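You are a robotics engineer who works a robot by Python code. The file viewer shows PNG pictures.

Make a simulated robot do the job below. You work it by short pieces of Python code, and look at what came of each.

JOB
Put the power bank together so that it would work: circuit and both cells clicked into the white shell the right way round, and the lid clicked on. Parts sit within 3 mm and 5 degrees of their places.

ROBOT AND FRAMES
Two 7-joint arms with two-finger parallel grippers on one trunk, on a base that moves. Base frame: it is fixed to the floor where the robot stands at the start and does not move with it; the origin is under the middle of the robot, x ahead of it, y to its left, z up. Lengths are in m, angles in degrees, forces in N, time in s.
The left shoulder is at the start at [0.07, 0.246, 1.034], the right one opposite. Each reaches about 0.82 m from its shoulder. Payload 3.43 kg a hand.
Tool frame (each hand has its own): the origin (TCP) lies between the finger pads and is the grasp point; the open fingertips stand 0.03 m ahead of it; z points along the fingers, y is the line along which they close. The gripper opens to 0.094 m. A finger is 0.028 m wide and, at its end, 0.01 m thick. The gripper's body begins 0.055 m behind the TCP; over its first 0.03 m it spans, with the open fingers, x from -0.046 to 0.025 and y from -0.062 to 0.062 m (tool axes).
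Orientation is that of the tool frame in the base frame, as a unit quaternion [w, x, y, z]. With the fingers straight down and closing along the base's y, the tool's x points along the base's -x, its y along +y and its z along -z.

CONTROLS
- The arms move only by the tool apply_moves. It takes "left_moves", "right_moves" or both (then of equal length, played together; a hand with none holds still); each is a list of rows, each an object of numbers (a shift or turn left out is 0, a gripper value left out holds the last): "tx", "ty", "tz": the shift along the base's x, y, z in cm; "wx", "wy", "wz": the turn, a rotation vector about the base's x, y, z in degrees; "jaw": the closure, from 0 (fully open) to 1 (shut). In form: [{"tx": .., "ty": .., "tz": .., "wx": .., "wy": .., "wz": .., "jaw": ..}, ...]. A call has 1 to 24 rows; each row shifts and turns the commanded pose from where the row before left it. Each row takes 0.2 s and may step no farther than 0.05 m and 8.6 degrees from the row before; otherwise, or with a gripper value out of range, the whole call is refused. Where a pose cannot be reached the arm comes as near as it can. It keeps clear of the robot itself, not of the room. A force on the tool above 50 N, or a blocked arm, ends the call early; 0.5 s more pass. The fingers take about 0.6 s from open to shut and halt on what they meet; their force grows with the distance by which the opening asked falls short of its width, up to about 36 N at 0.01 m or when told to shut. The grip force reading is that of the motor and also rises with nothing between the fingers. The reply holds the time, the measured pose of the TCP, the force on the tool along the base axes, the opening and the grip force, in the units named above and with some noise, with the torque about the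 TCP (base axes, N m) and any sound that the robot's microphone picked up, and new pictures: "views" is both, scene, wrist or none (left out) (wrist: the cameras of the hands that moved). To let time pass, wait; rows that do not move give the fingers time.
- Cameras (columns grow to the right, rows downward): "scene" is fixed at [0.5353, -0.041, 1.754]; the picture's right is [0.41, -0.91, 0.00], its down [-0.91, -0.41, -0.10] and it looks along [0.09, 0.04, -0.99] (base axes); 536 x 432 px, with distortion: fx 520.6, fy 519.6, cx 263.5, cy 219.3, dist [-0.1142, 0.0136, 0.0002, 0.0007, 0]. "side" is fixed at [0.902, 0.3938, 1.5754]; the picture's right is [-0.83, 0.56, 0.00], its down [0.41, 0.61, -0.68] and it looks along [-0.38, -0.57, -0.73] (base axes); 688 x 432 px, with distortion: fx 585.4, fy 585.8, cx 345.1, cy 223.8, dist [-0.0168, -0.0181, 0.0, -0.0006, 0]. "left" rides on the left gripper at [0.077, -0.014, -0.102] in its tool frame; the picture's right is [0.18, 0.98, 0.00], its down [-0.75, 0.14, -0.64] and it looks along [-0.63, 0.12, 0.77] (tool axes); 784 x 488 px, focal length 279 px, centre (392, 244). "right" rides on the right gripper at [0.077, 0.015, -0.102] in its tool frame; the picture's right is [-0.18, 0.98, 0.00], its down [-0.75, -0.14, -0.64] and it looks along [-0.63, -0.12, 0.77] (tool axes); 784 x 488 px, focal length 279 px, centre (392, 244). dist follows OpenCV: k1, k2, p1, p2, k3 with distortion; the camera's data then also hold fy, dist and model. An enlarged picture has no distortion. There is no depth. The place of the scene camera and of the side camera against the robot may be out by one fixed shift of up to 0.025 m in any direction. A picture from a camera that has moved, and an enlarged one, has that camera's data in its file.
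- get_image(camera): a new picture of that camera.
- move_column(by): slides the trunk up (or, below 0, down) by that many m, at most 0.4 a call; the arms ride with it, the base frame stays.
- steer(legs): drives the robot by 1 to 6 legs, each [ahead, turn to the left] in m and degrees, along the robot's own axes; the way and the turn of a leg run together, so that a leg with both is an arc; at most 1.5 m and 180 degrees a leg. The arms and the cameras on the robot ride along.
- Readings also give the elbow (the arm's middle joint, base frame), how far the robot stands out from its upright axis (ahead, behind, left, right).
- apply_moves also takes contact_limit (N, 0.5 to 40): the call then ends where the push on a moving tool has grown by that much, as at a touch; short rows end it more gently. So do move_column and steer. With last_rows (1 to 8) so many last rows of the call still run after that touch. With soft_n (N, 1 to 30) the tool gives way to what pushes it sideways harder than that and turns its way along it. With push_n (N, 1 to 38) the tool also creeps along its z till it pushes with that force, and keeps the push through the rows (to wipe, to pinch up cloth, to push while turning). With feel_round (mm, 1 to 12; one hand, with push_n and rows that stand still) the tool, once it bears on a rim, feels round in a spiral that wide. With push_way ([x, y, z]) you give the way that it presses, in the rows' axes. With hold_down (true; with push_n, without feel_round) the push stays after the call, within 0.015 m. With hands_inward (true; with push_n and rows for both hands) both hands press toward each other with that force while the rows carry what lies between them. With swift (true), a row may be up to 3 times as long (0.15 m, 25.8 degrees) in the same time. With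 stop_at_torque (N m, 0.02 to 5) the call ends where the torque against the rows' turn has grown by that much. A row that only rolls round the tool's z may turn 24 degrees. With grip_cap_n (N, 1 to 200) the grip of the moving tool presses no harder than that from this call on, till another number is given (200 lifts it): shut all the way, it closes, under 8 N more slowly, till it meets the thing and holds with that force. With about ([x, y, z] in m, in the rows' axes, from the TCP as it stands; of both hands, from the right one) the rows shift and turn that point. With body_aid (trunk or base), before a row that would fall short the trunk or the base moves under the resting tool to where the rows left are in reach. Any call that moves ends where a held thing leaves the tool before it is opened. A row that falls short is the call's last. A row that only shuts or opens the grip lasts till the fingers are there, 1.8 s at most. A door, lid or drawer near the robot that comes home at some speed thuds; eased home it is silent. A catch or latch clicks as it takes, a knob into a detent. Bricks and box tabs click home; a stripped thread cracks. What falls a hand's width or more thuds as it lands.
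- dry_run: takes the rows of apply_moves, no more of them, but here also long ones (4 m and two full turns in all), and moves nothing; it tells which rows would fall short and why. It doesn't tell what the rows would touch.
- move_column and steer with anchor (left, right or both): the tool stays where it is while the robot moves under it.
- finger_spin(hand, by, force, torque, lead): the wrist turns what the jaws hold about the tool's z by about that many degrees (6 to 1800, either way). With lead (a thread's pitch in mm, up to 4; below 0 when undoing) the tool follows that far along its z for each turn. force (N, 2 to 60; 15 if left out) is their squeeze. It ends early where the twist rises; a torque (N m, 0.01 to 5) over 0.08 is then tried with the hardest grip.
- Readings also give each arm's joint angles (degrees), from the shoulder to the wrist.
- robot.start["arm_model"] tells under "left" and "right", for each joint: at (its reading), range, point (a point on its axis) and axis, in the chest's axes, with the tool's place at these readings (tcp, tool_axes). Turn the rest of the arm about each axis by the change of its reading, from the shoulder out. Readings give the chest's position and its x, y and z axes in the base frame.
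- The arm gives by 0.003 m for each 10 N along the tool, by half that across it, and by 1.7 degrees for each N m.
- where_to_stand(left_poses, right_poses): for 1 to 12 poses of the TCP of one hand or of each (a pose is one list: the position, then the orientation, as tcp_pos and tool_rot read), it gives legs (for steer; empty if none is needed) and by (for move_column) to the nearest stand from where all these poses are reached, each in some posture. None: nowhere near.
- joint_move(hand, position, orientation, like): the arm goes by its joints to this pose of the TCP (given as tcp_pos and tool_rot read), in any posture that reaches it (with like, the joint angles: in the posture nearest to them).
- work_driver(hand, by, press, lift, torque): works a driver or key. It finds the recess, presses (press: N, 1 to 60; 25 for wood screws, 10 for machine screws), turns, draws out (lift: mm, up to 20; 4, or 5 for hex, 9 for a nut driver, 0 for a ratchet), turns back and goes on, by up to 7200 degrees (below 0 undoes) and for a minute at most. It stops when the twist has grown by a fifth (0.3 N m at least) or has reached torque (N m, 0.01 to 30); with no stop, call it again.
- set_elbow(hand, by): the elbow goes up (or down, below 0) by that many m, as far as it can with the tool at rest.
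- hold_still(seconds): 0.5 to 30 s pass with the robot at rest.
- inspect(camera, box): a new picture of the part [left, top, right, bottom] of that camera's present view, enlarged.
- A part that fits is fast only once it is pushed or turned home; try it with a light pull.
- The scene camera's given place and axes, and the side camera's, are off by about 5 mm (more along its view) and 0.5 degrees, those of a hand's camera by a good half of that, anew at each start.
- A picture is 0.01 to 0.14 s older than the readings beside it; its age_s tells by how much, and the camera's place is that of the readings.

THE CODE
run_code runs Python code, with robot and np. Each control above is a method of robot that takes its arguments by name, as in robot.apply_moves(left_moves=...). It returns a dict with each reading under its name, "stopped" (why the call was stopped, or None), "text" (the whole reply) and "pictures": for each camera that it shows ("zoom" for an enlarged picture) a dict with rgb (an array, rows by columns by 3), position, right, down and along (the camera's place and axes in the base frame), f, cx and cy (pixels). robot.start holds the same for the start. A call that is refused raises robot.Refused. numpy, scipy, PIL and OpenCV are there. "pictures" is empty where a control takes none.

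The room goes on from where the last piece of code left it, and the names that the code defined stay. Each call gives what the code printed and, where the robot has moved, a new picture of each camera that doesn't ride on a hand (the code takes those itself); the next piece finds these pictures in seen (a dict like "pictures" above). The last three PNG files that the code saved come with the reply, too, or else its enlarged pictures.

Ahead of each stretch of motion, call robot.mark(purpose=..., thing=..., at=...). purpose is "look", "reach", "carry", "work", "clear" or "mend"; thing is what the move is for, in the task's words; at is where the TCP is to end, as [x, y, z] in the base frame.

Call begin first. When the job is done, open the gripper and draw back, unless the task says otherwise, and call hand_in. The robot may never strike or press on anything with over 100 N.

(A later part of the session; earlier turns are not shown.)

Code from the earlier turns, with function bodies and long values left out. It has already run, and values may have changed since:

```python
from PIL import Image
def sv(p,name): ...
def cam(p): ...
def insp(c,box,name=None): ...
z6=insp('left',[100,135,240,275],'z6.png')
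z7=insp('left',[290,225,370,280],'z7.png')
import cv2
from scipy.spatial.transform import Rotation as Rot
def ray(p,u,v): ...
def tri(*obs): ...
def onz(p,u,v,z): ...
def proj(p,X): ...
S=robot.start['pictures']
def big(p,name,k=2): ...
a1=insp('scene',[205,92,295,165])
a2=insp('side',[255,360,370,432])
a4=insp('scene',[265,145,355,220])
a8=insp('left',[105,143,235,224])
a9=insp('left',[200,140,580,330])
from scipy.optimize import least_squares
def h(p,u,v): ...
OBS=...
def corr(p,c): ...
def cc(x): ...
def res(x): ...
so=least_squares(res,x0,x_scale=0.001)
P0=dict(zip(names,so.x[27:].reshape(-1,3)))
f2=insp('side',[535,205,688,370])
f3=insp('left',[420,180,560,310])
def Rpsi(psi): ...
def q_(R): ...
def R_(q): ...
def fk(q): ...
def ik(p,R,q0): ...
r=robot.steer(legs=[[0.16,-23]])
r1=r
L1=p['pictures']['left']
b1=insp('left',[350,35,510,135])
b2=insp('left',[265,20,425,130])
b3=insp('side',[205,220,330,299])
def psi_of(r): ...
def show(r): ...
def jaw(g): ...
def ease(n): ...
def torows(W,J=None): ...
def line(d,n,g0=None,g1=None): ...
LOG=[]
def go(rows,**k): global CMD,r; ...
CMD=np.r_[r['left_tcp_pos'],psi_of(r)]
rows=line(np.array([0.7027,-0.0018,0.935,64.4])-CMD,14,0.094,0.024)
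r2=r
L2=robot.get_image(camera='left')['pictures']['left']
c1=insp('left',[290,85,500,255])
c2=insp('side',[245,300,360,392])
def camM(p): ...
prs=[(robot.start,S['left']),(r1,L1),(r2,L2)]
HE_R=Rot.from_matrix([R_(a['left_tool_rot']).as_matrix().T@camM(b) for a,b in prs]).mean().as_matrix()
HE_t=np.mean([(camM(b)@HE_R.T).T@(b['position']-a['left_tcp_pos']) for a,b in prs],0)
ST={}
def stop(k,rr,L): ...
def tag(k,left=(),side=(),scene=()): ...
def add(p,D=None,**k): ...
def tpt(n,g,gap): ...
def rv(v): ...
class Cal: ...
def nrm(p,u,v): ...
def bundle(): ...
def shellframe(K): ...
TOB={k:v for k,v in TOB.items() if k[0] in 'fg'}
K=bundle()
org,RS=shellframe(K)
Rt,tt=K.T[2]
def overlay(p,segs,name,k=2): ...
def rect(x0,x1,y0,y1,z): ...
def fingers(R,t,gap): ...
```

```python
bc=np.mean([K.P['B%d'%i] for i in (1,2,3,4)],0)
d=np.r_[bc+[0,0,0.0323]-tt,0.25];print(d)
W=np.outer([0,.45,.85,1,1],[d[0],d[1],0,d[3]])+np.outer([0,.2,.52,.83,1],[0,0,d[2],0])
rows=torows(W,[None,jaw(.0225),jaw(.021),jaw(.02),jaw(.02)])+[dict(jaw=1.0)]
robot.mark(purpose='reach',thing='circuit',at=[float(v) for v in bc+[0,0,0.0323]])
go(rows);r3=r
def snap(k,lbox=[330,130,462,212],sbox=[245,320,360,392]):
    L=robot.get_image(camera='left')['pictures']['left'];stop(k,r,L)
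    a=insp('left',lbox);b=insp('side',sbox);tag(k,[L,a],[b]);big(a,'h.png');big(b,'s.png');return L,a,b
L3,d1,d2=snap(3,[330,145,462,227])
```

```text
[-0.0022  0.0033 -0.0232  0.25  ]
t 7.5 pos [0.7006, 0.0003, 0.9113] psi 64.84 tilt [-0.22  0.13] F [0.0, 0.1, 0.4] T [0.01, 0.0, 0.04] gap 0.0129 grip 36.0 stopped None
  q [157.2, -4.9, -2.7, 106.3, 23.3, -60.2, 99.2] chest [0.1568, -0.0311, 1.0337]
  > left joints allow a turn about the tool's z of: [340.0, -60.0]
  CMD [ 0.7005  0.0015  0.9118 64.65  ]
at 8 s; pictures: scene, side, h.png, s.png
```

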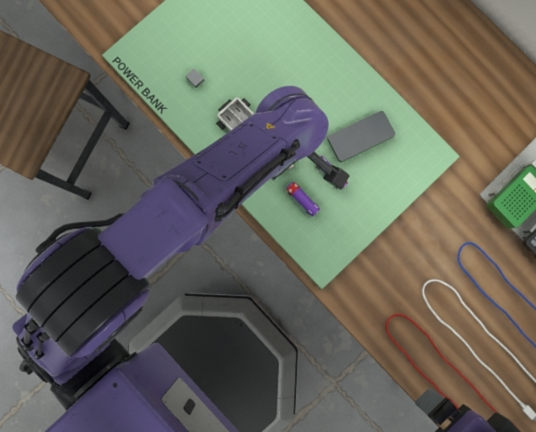

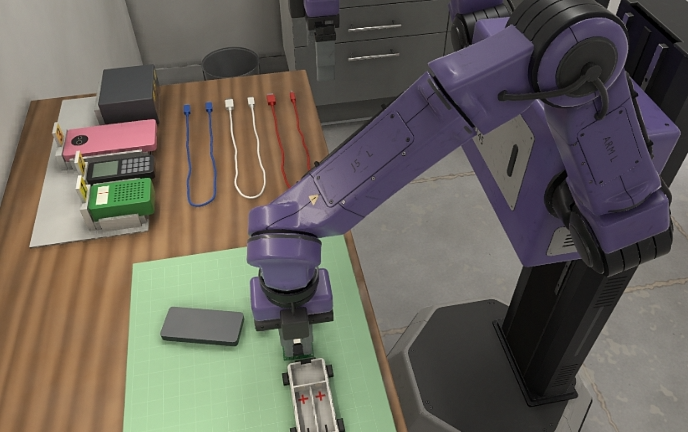

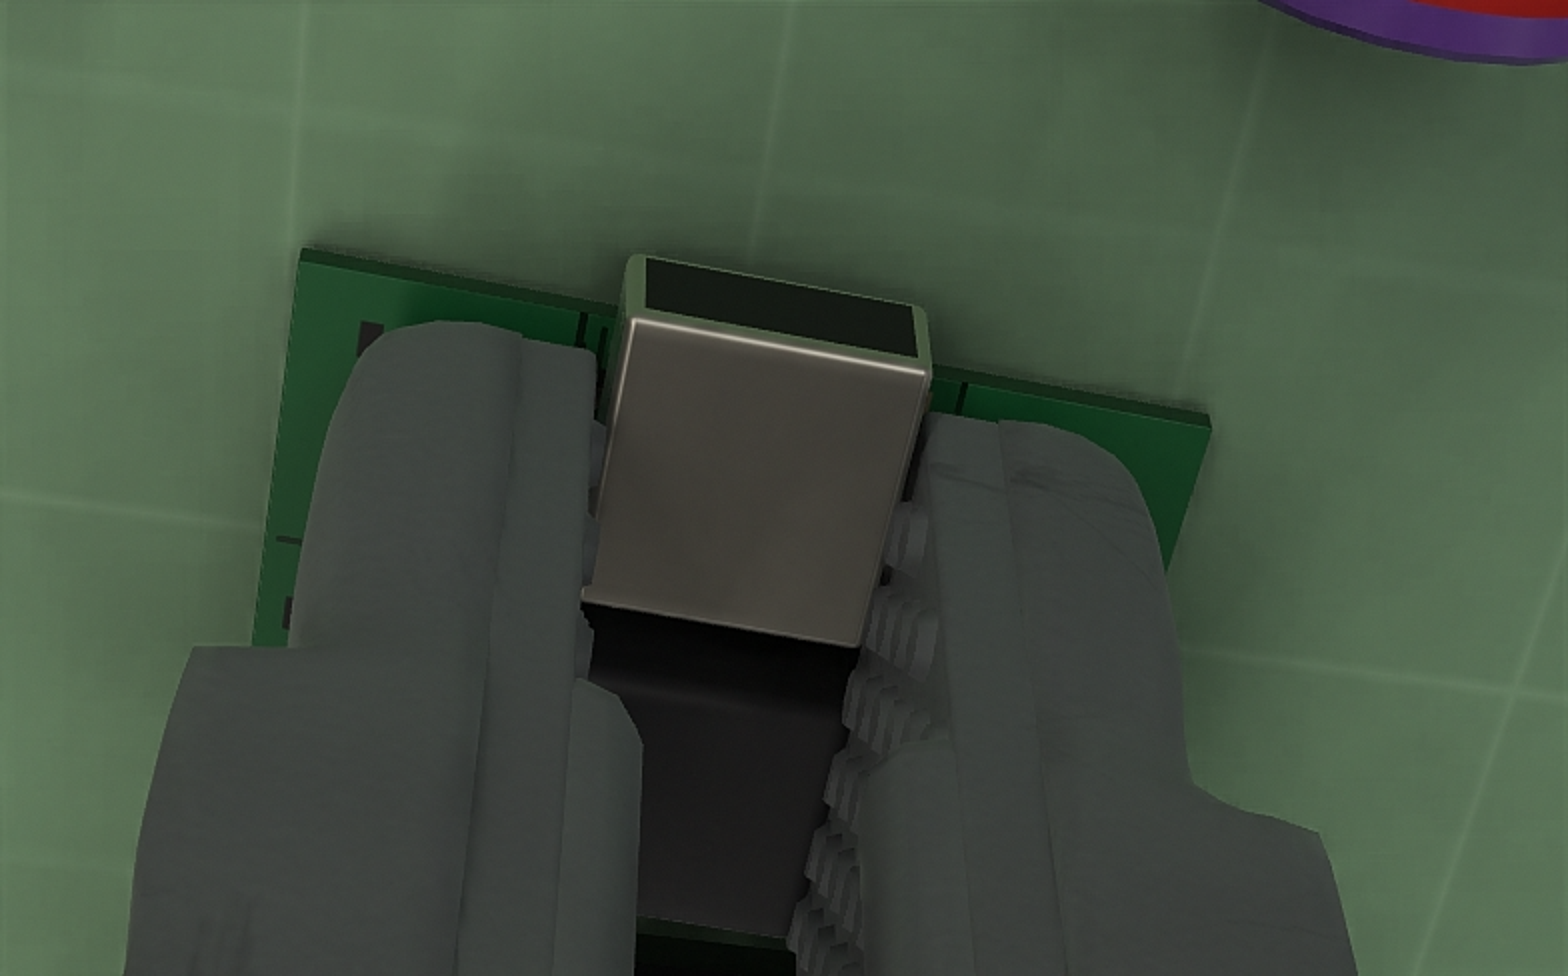

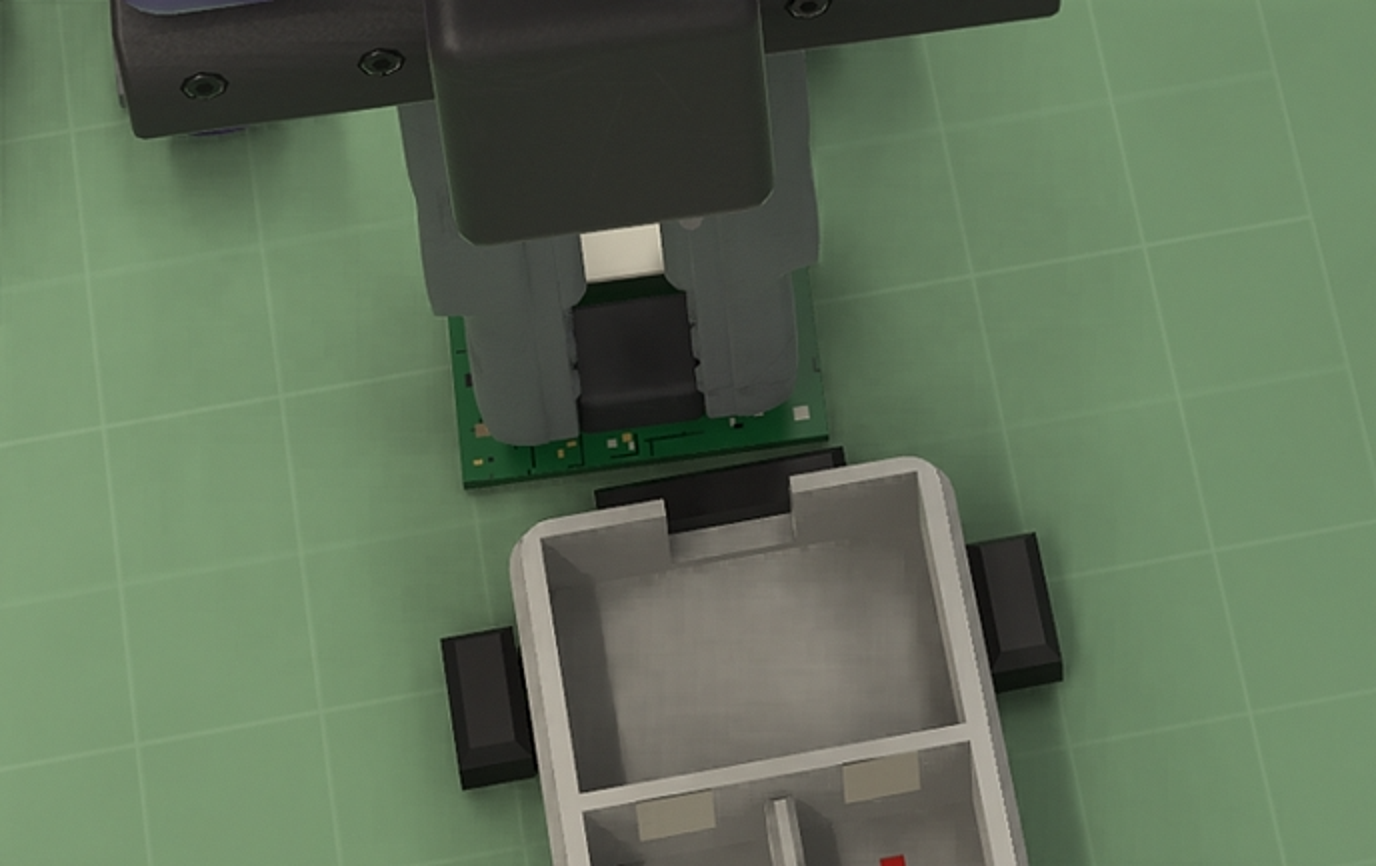

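```python
bay=np.mean([K.P['S%d'%i] for i in (1,2,3,4)],0)
d=bay-(bc+[0.0003,-0.0002,0])
yb=K.P['B1']+K.P['B4']-K.P['B2']-K.P['B3'];yb2=K.P['B3']+K.P['B4']-K.P['B2']-K.P['B1']
print(np.degrees(np.arctan2(yb[1],yb[0])),np.degrees(np.arctan2(yb2[1],yb2[0]))-90)
W=np.outer([0,0,.03,.18,.48,.78,.96,1],[d[0],d[1],0,2.8])+np.outer([0,.006,.016,.024,.027,.026,.022,.0185],[0,0,1,0])
robot.mark(purpose='carry',thing='circuit',at=[float(bay[0]),float(bay[1]),0.914])
go(torows(W));r4=r
L4,e1,e2=snap(4,[325,135,470,225],[245,335,360,407])
```

```text
64.7295511706127 64.68923541088162
t 9.3 pos [0.7121, 0.0454, 0.9295] psi 67.25 tilt [-0.25 -0.03] F [0.3, -0.5, -0.2] T [-0.01, 0.01, -0.01] gap 0.0129 grip 35.9 stopped None
  q [159.9, -1.4, -8.1, 106.9, 22.3, -62.8, 97.2] chest [0.1569, -0.0311, 1.0337]
  > left joints allow a turn about the tool's z of: [340.0, -80.0]
  CMD [ 0.7117  0.0465  0.9303 67.45  ]
at 9 s; pictures: scene, side, h.png, s.png
```

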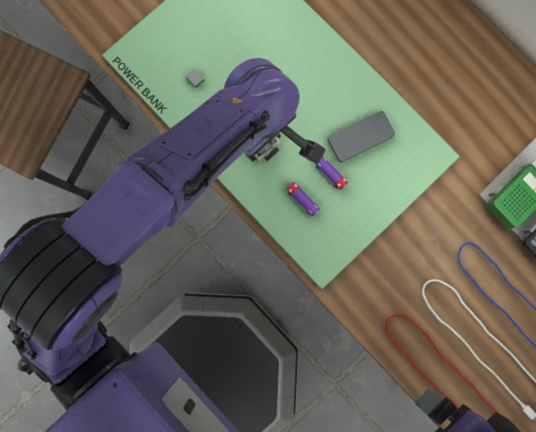

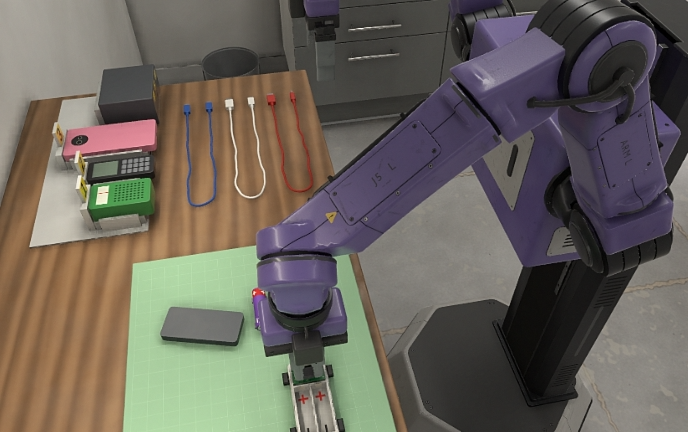

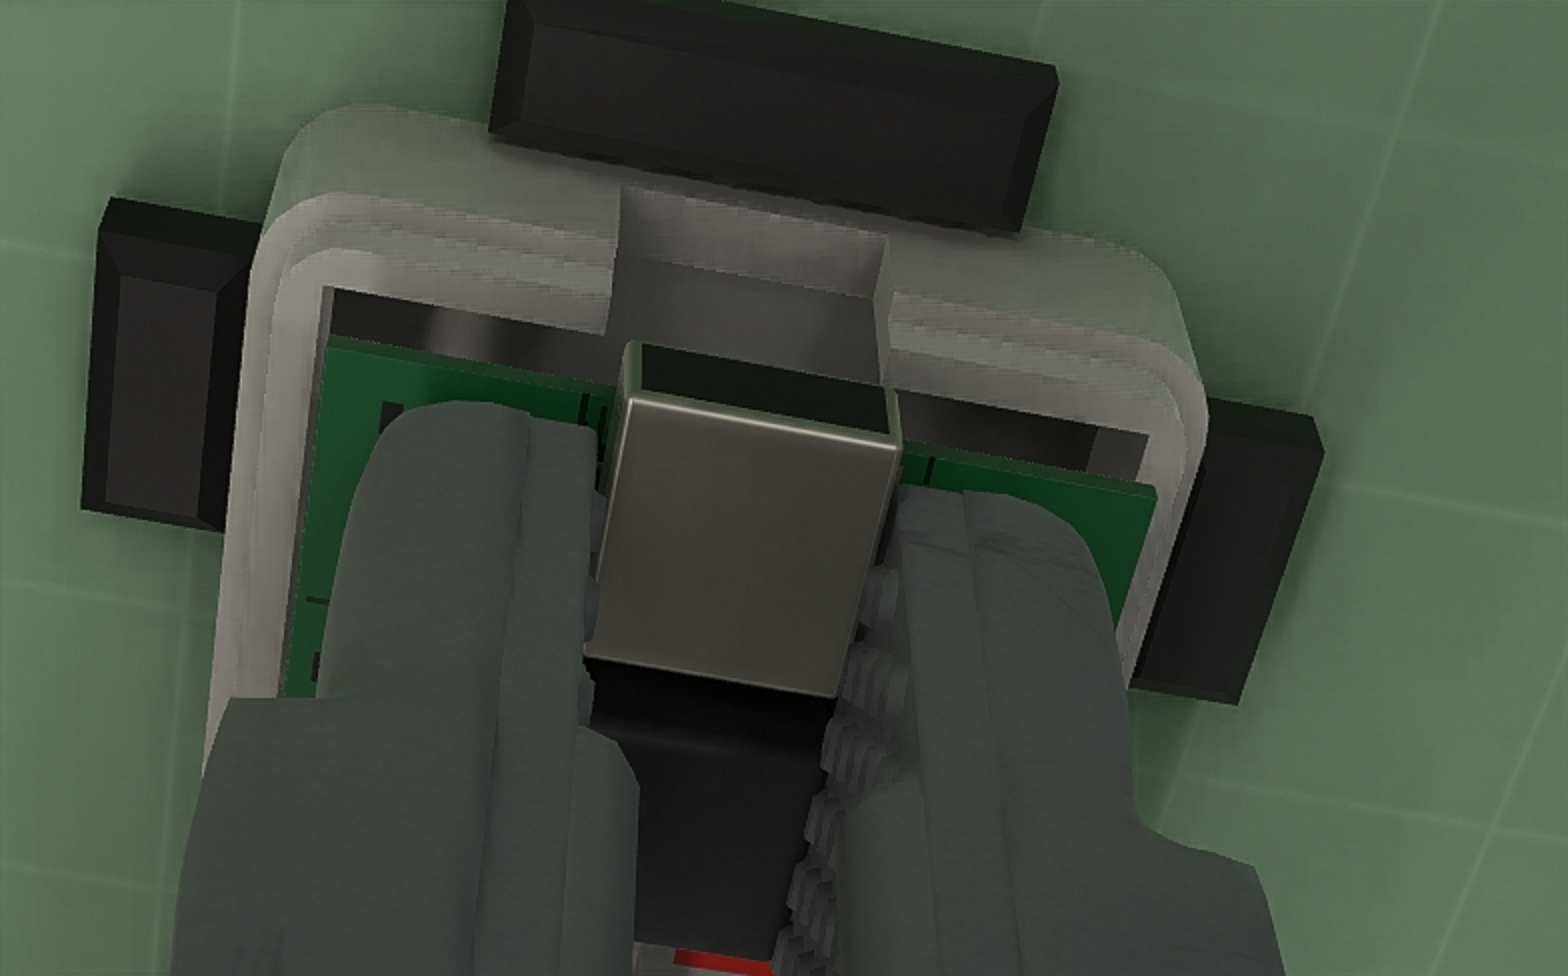

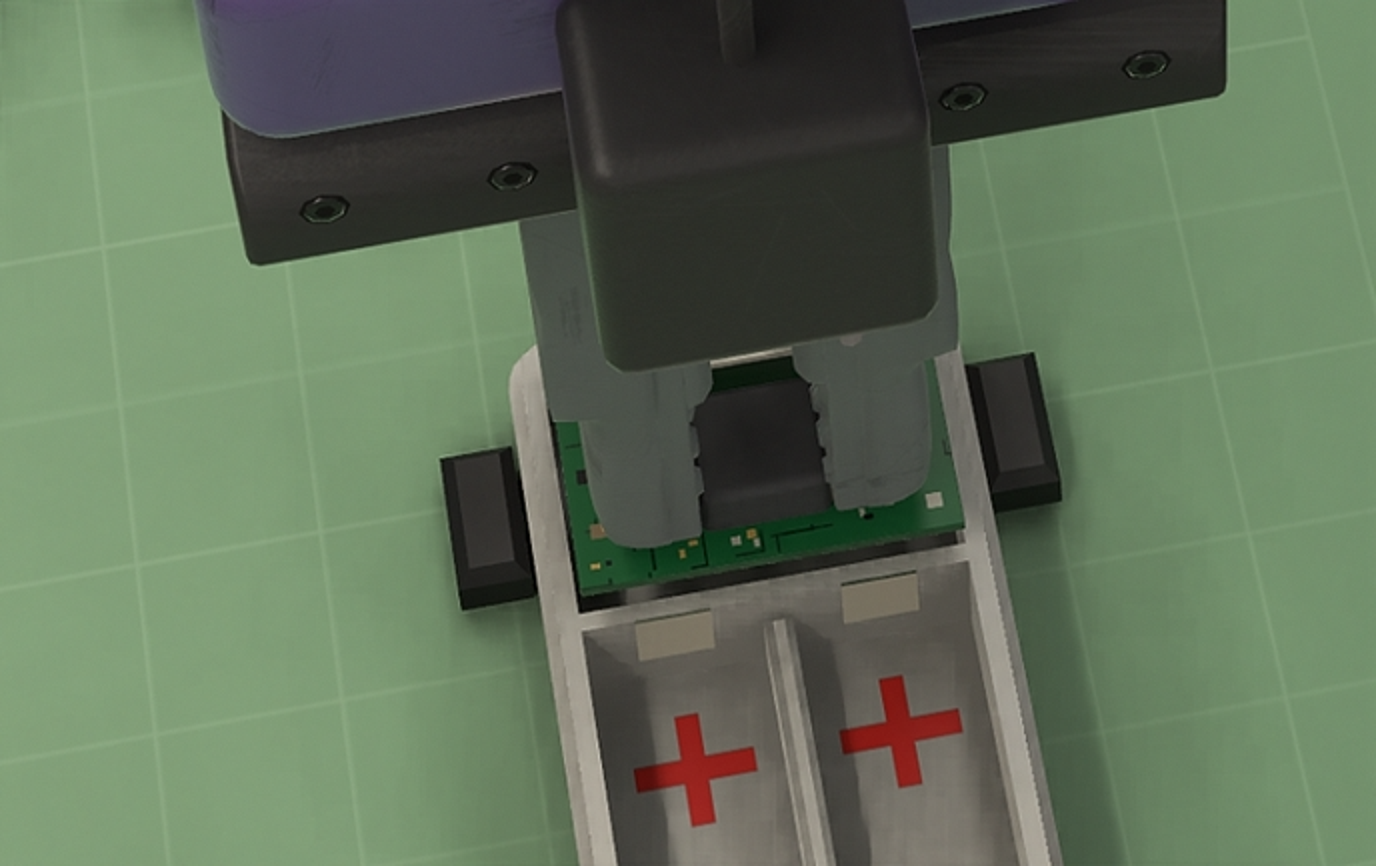

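```python
def sf(X): return 1000*RS.T@(np.array(X)-org)
def oz(p,u,v,z): return sf(onz(K.cam(p),u/2,v/2,org[2]+z/1000))
s1,s2,s3,s4=oz(e1,323,286,0),oz(e1,1149,435,0),oz(e2,579,614,0),oz(e2,964,544,0)
print(s1,s2,s3,s4)
for hh in (4.2,4.7,5.2):
    print(hh,oz(e1,327,348,hh)-s1,oz(e1,1157,499,hh)-s2,oz(e2,580,592,hh)-s3,oz(e2,964,526,hh)-s4)
```

```text
[-50.2143 -21.7955   0.    ] [-50.2532  19.6902   0.    ] [-18.8622 -20.7065   0.    ] [-18.8539  20.6035   0.    ]
4.2 [1.1559 0.7265 4.2   ] [1.3332 0.3054 4.2   ] [-0.2334  0.4053  4.2   ] [0.1862 0.0647 4.2   ]
4.7 [0.9205 0.7495 4.7   ] [1.0972 0.1771 4.7   ] [0.0362 0.3994 4.7   ] [0.4555 0.0285 4.7   ]
5.2 [0.685  0.7726 5.2   ] [0.8612 0.0488 5.2   ] [0.3058 0.3936 5.2   ] [ 0.7248 -0.0077  5.2   ]
at 9 s; pictures: none, as the robot has not moved
```

```python
def down(cx,cy,dpsi,zs,**k):
    c=RS@np.array([cx,cy,0])/1000
    W=[[0,0,0,0]]+[[c[0],c[1],-z/1000,dpsi] for z in zs]
    return go(torows(W),**k)
robot.mark(purpose='carry',thing='circuit',at=[float(bay[0]),float(bay[1]),0.914])
down(-0.6,-0.3,0.35,[0.8,2,3.5,5.5,8,10.5,12.5,14,15.5,17,18],contact_limit=5)
L5,g1,g2=snap(5,[325,135,470,225],[245,335,360,407])
```

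```text
t 12.3 pos [0.7115, 0.0451, 0.9151] psi 67.73 tilt [-0.25 -0.03] F [0.9, -1.0, 0.2] T [0.01, 0.02, -0.02] gap 0.0129 grip 36.1 stopped stopped in row 11 (left hand): the force on the tool changed by as much as was asked; the commanded pose now lies on the row's line, as far along as the tool got
  q [158.3, -1.6, -8.0, 107.6, 21.9, -60.1, 96.6] chest [0.1567, -0.0311, 1.0336]
  > left joints allow a turn about the tool's z of: [340.0, -80.0]
  > heard: snap
  > stopped in row 11 (left hand): the force on the tool changed by as much as was asked; the commanded pose now lies on the row's line, as far along as the tool got
  CMD [ 0.7117  0.0459  0.9123 67.8   ]
at 12 s; pictures: scene, side, h.png, s.png
```

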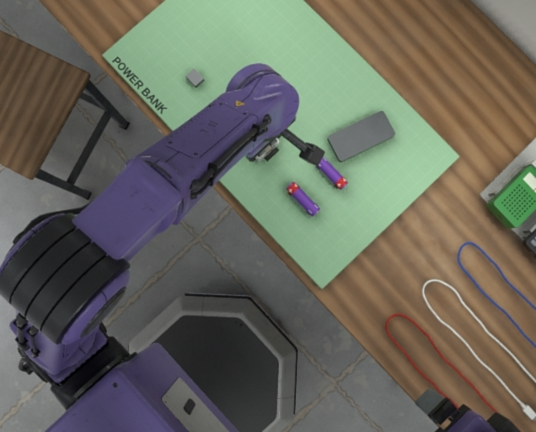

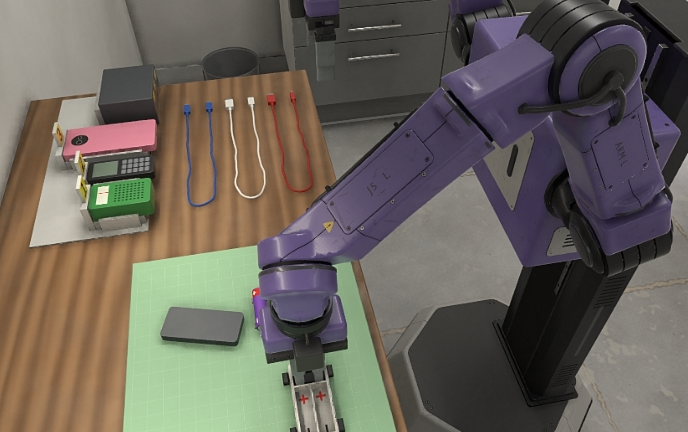

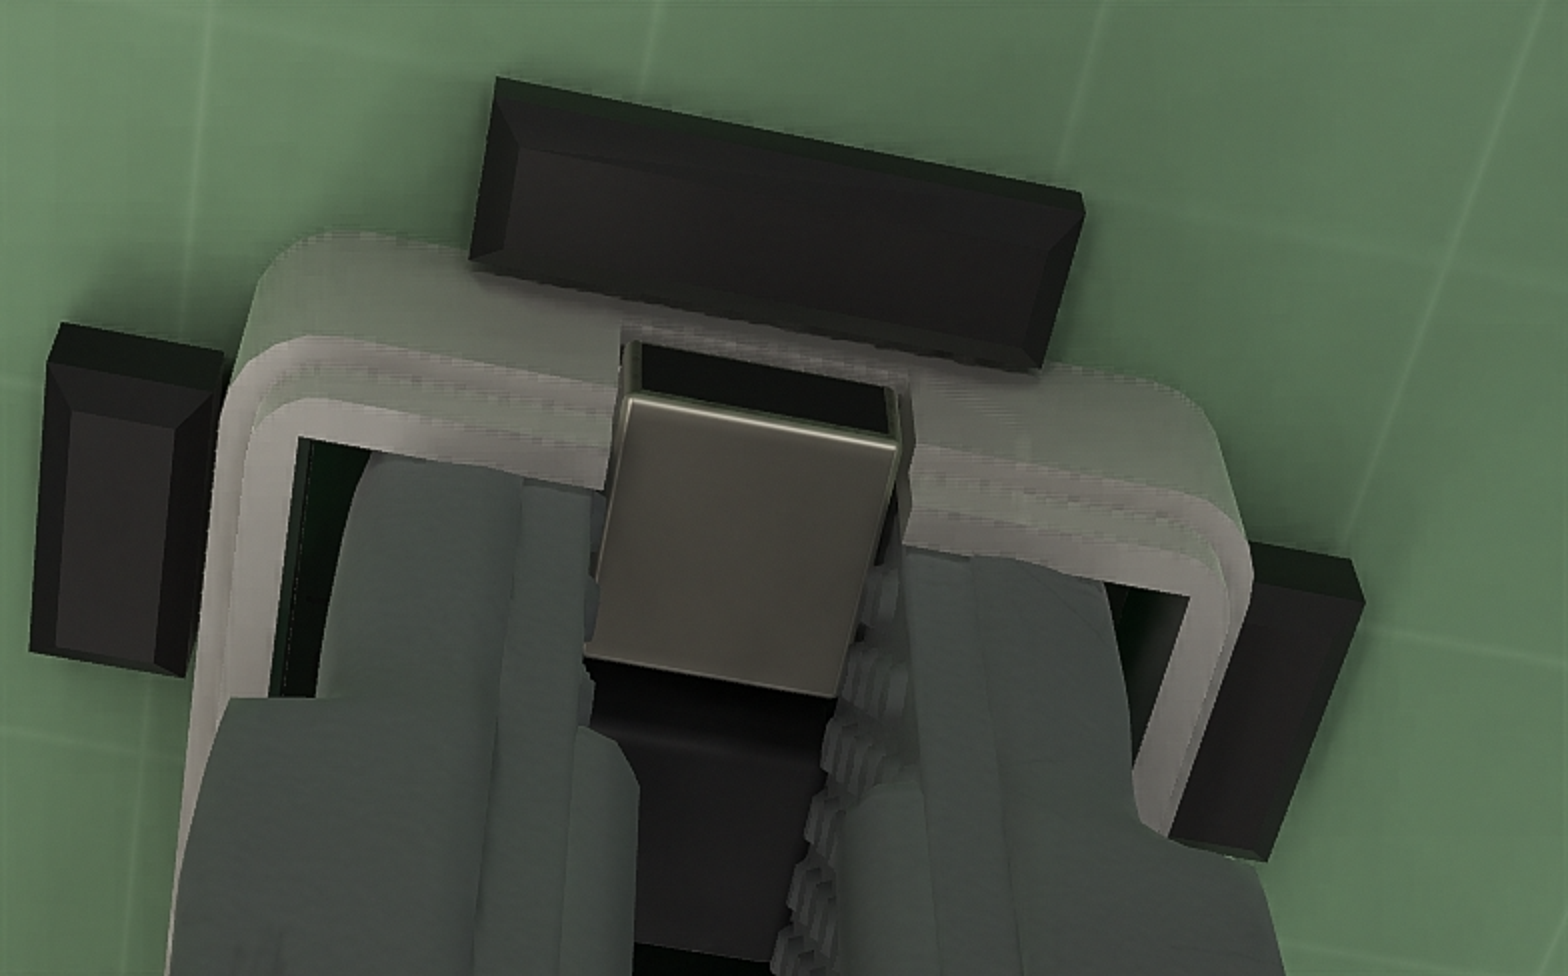

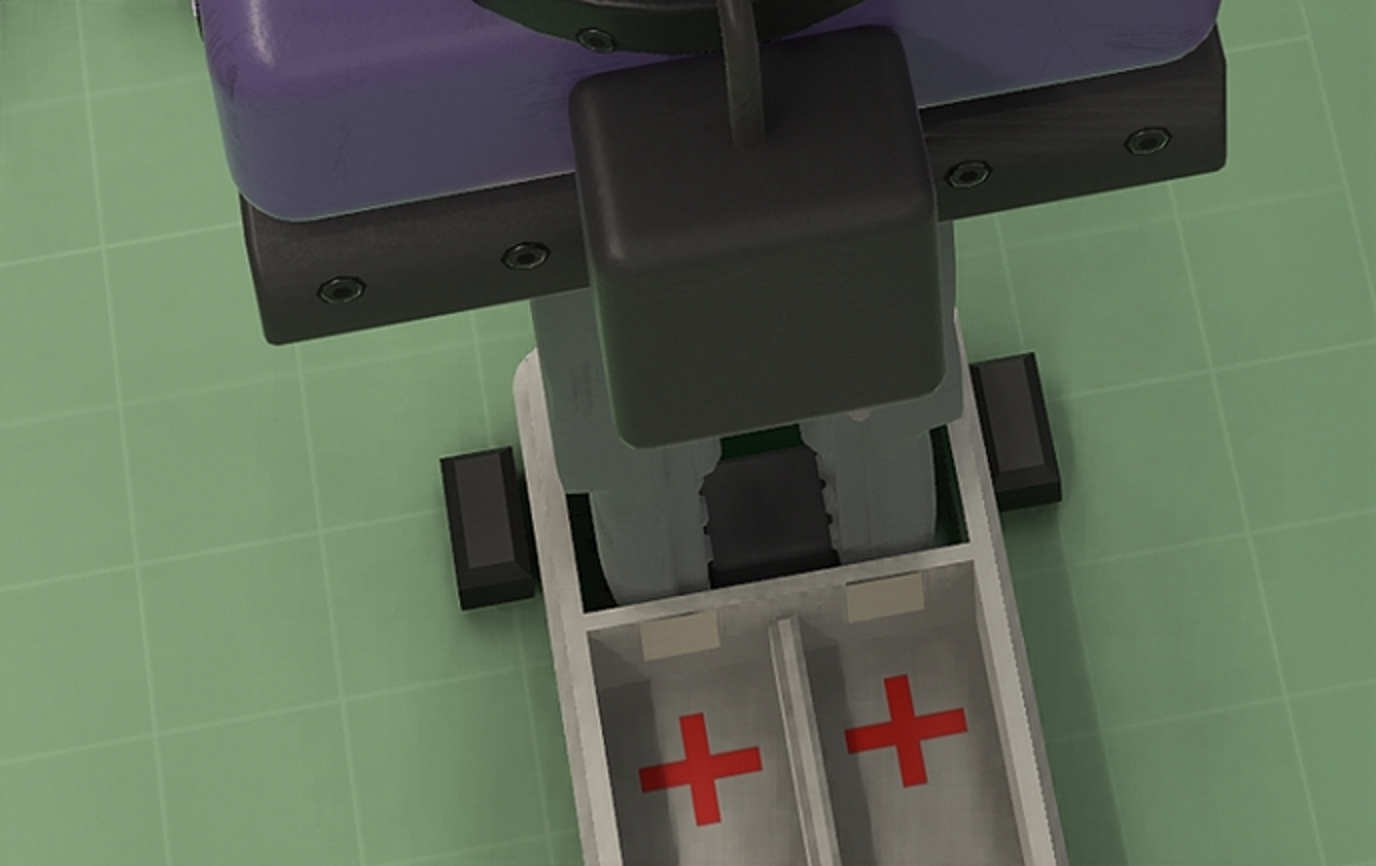

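```python
CMD[2]=0.9152
robot.mark(purpose='work',thing='circuit',at=[float(bay[0]),float(bay[1]),0.915])
go([dict(tz=-.2),dict(tz=-.2),dict(),dict()])
L6,g3,g4=snap(6,[325,135,470,225],[245,335,360,407]);big(g3,'h0.png')
go([dict(tz=.3),dict(tz=.22)])
L7,g5,g6=snap(7,[325,135,470,225],[245,335,360,407])
```

```text
t 13.2 pos [0.7114, 0.0451, 0.915] psi 67.67 tilt [-0.06  0.1 ] F [-0.4, 0.4, 8.8] T [0.06, 0.09, -0.04] gap 0.0129 grip 36.0 stopped None
  q [158.1, -1.6, -8.1, 107.5, 21.9, -60.0, 96.5] chest [0.1571, -0.0325, 1.033]
  > left_mean force: [0.55, 0.4, 9.53]
  > left joints allow a turn about the tool's z of: [340.0, -80.0]
  CMD [ 0.7117  0.0459  0.9112 67.8   ]
t 13.9 pos [0.7118, 0.0458, 0.9158] psi 67.73 tilt [-0.19 -0.13] F [-0.5, -1.4, -1.2] T [-0.03, 0.03, 0.02] gap 0.0129 grip 36.2 stopped None
  q [158.2, -1.5, -8.1, 107.4, 22.0, -60.3, 96.6] chest [0.1575, -0.0318, 1.0331]
  > left joints allow a turn about the tool's z of: [340.0, -80.0]
  CMD [ 0.7117  0.0459  0.9164 67.8   ]
at 14 s; pictures: scene, side, h0.png, h.png, s.png
```

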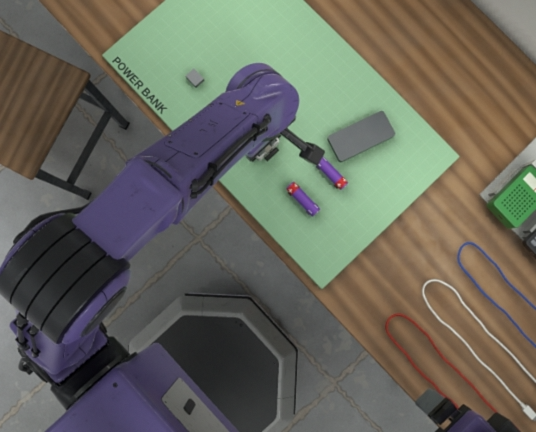

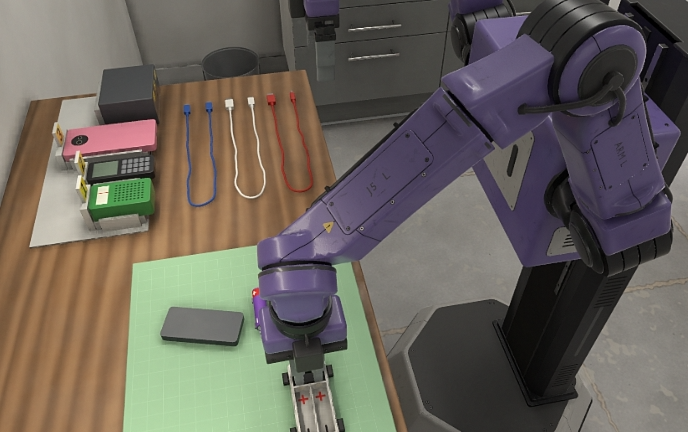

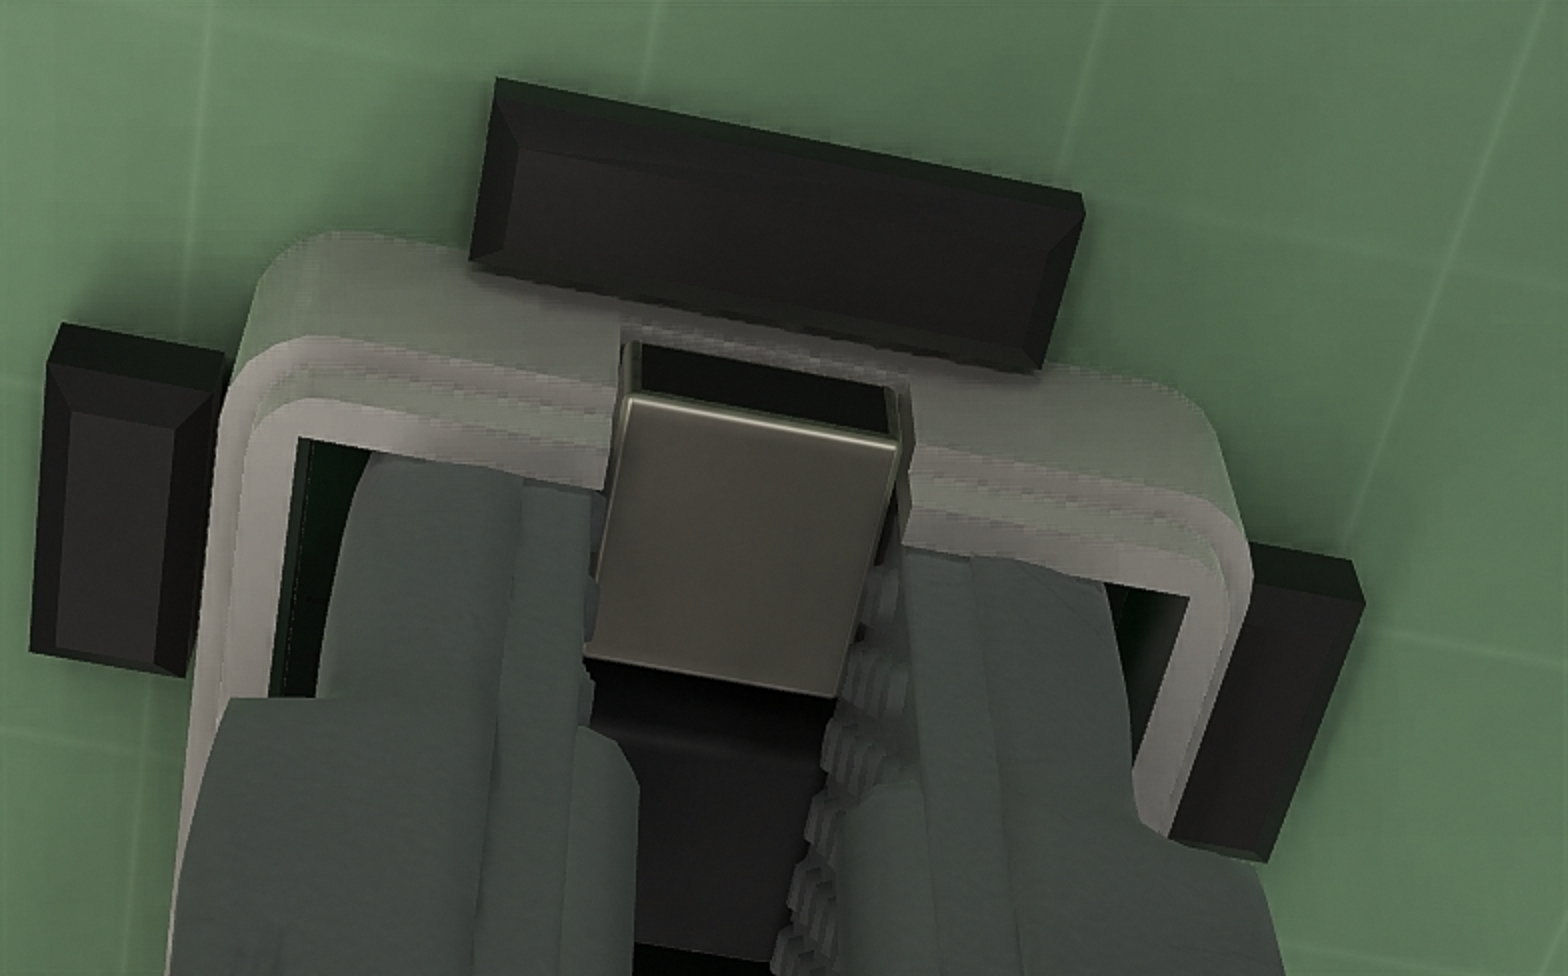

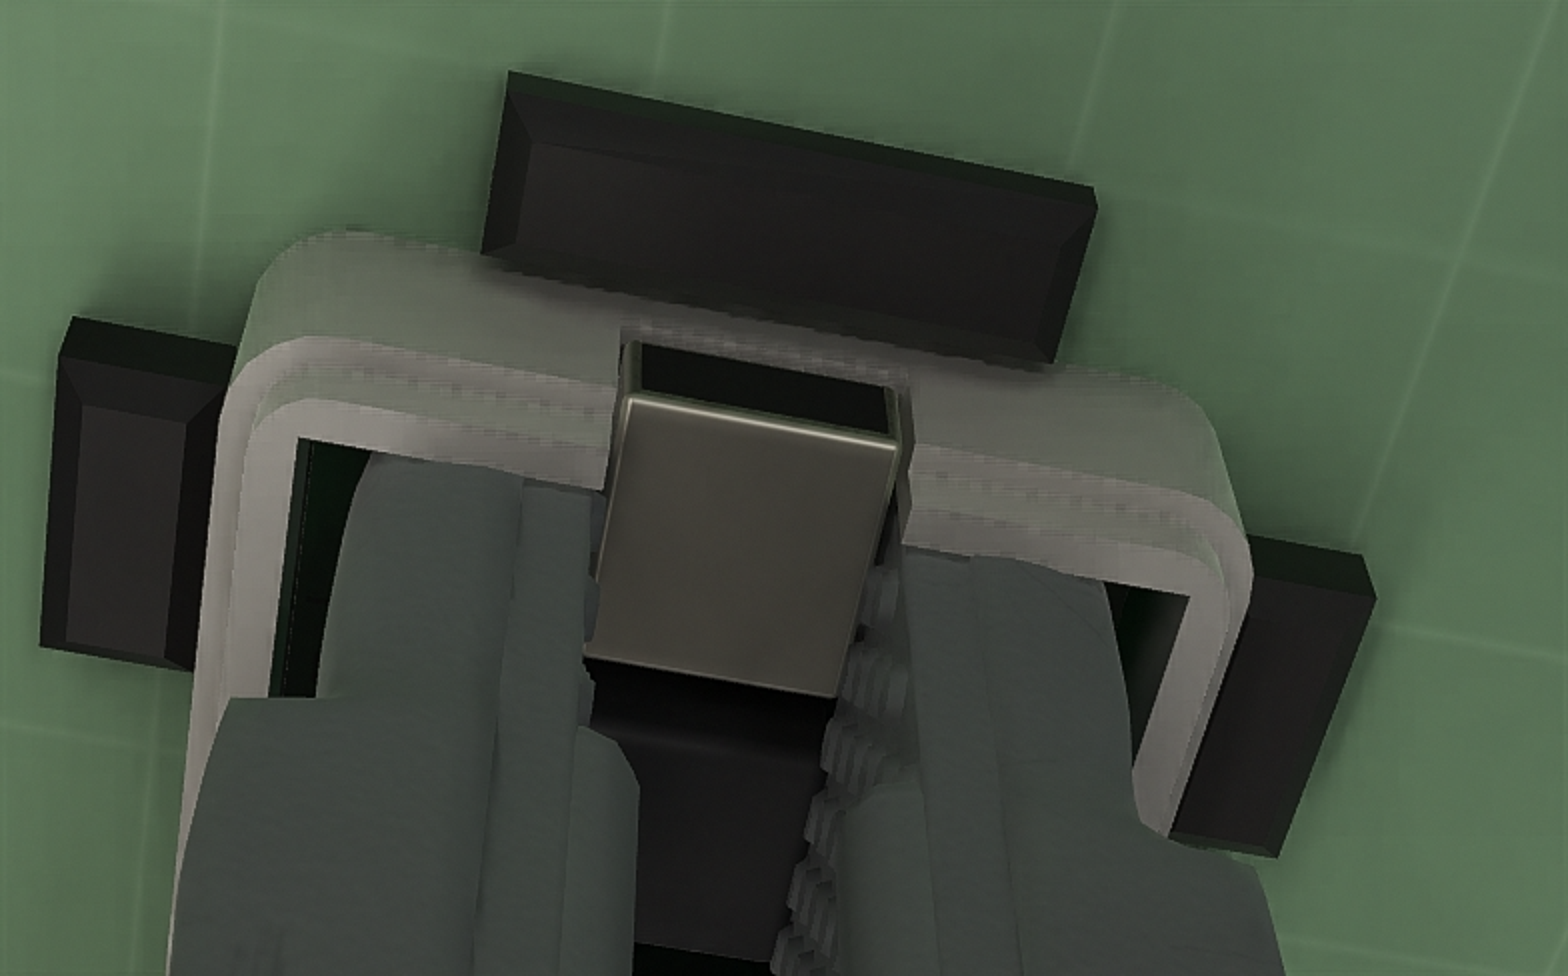

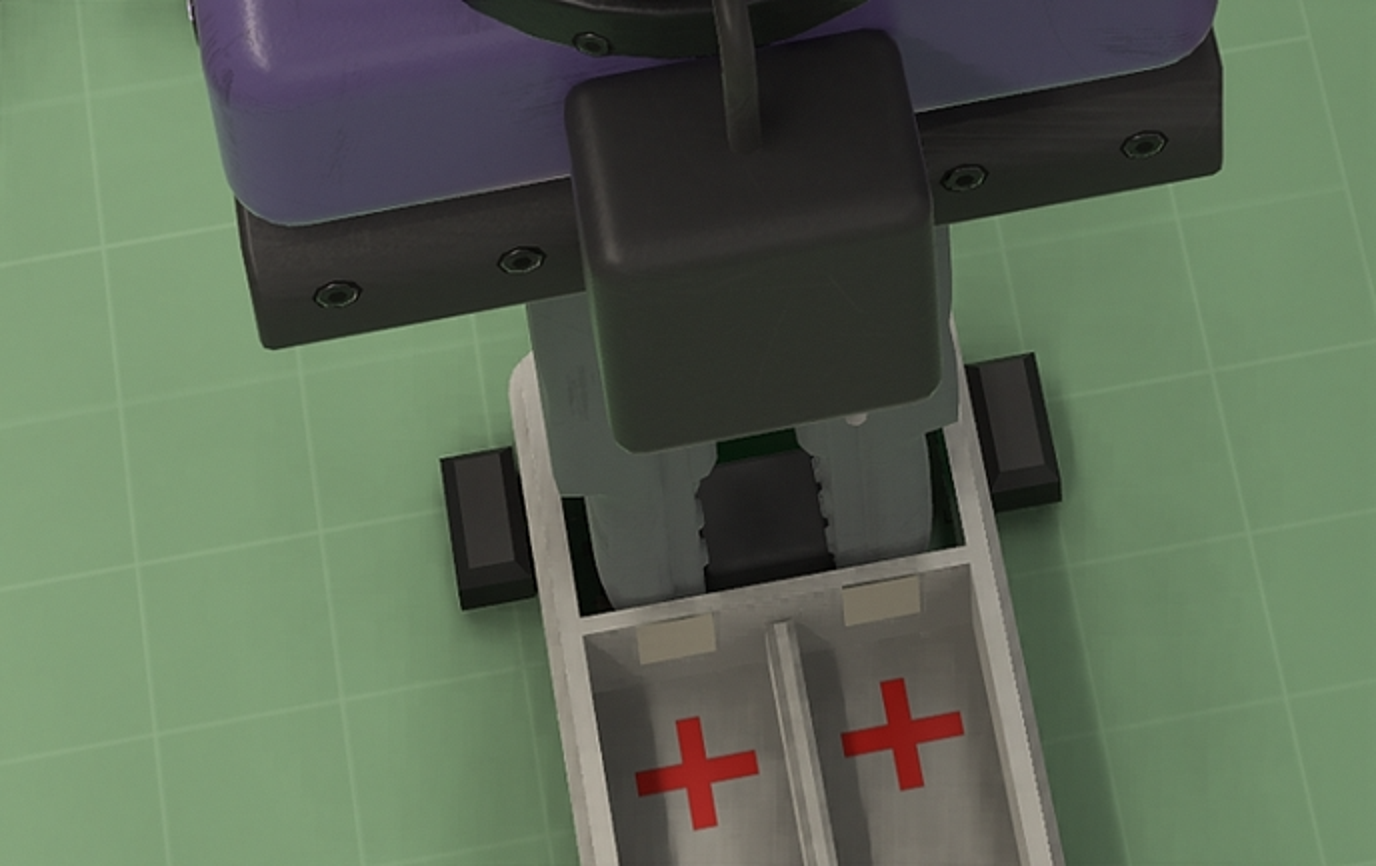

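```python
for n,X in K.P.items():
    if n[0] in 'AB' and len(n)>2 or n[0] in 'pM': print(n,np.round(sf(X),1))
def ws(v): return org+np.array(v)@RS.T/1000
def cyl(c,R=9.2,Lh=32.4,yaw=0):
    a=np.linspace(0,2*np.pi,49);Rz=Rot.from_euler('z',yaw,degrees=True).as_matrix()
    return [(ws(np.c_[np.full(49,x),R*np.cos(a),R*np.sin(a)]@Rz.T+c),(255,255,0)) for x in(-Lh,0,Lh)]
cA=np.array([-149.8,15.4,-6.2]);cB=np.array([-150.1,-49.6,-6.2])
sg=cyl(cA)+cyl(cB)
overlay(K.cam(a4),sg,'o1.png');overlay(K.cam(b2),sg,'o2.png');overlay(K.cam(a8),sg,'o3.png')
print('rib',sf(tri((K.cam(a2),659/2,321/2),(K.cam(b1),836/2,495/2))[0]),sf(tri((K.cam(a1),285/2,192/2),(K.cam(b1),1364/2,607/2))[0]))
```

```text
Apn [-125.9   21.8    0.2]
Apf [-125.8    9.4    1. ]
Amn [-173.3   22.1    0.1]
Amf [-173.3    9.1    0.5]
Bpn [-173.9  -43.2    0.2]
Bpf [-173.7  -55.8    0.8]
Bmn [-126.4  -42.9    0.2]
Bmf [-126.4  -55.9    0.8]
Aend [-117.2   15.3   -6.1]
Bend [-117.6  -49.6   -5.9]
plf [ -5.5 -11.  -12.8]
pln [ -5.5  11.1 -12.8]
M1 [-277.8   94.5  -15.7]
M2 [278.4  94.4 -15.8]
M3 [-278.9 -234.   -15.7]
rib [-15.9999   0.059   -3.7681] [47.6303  0.7672  0.6807]
at 14 s; pictures: o1.png, o2.png, o3.png
```

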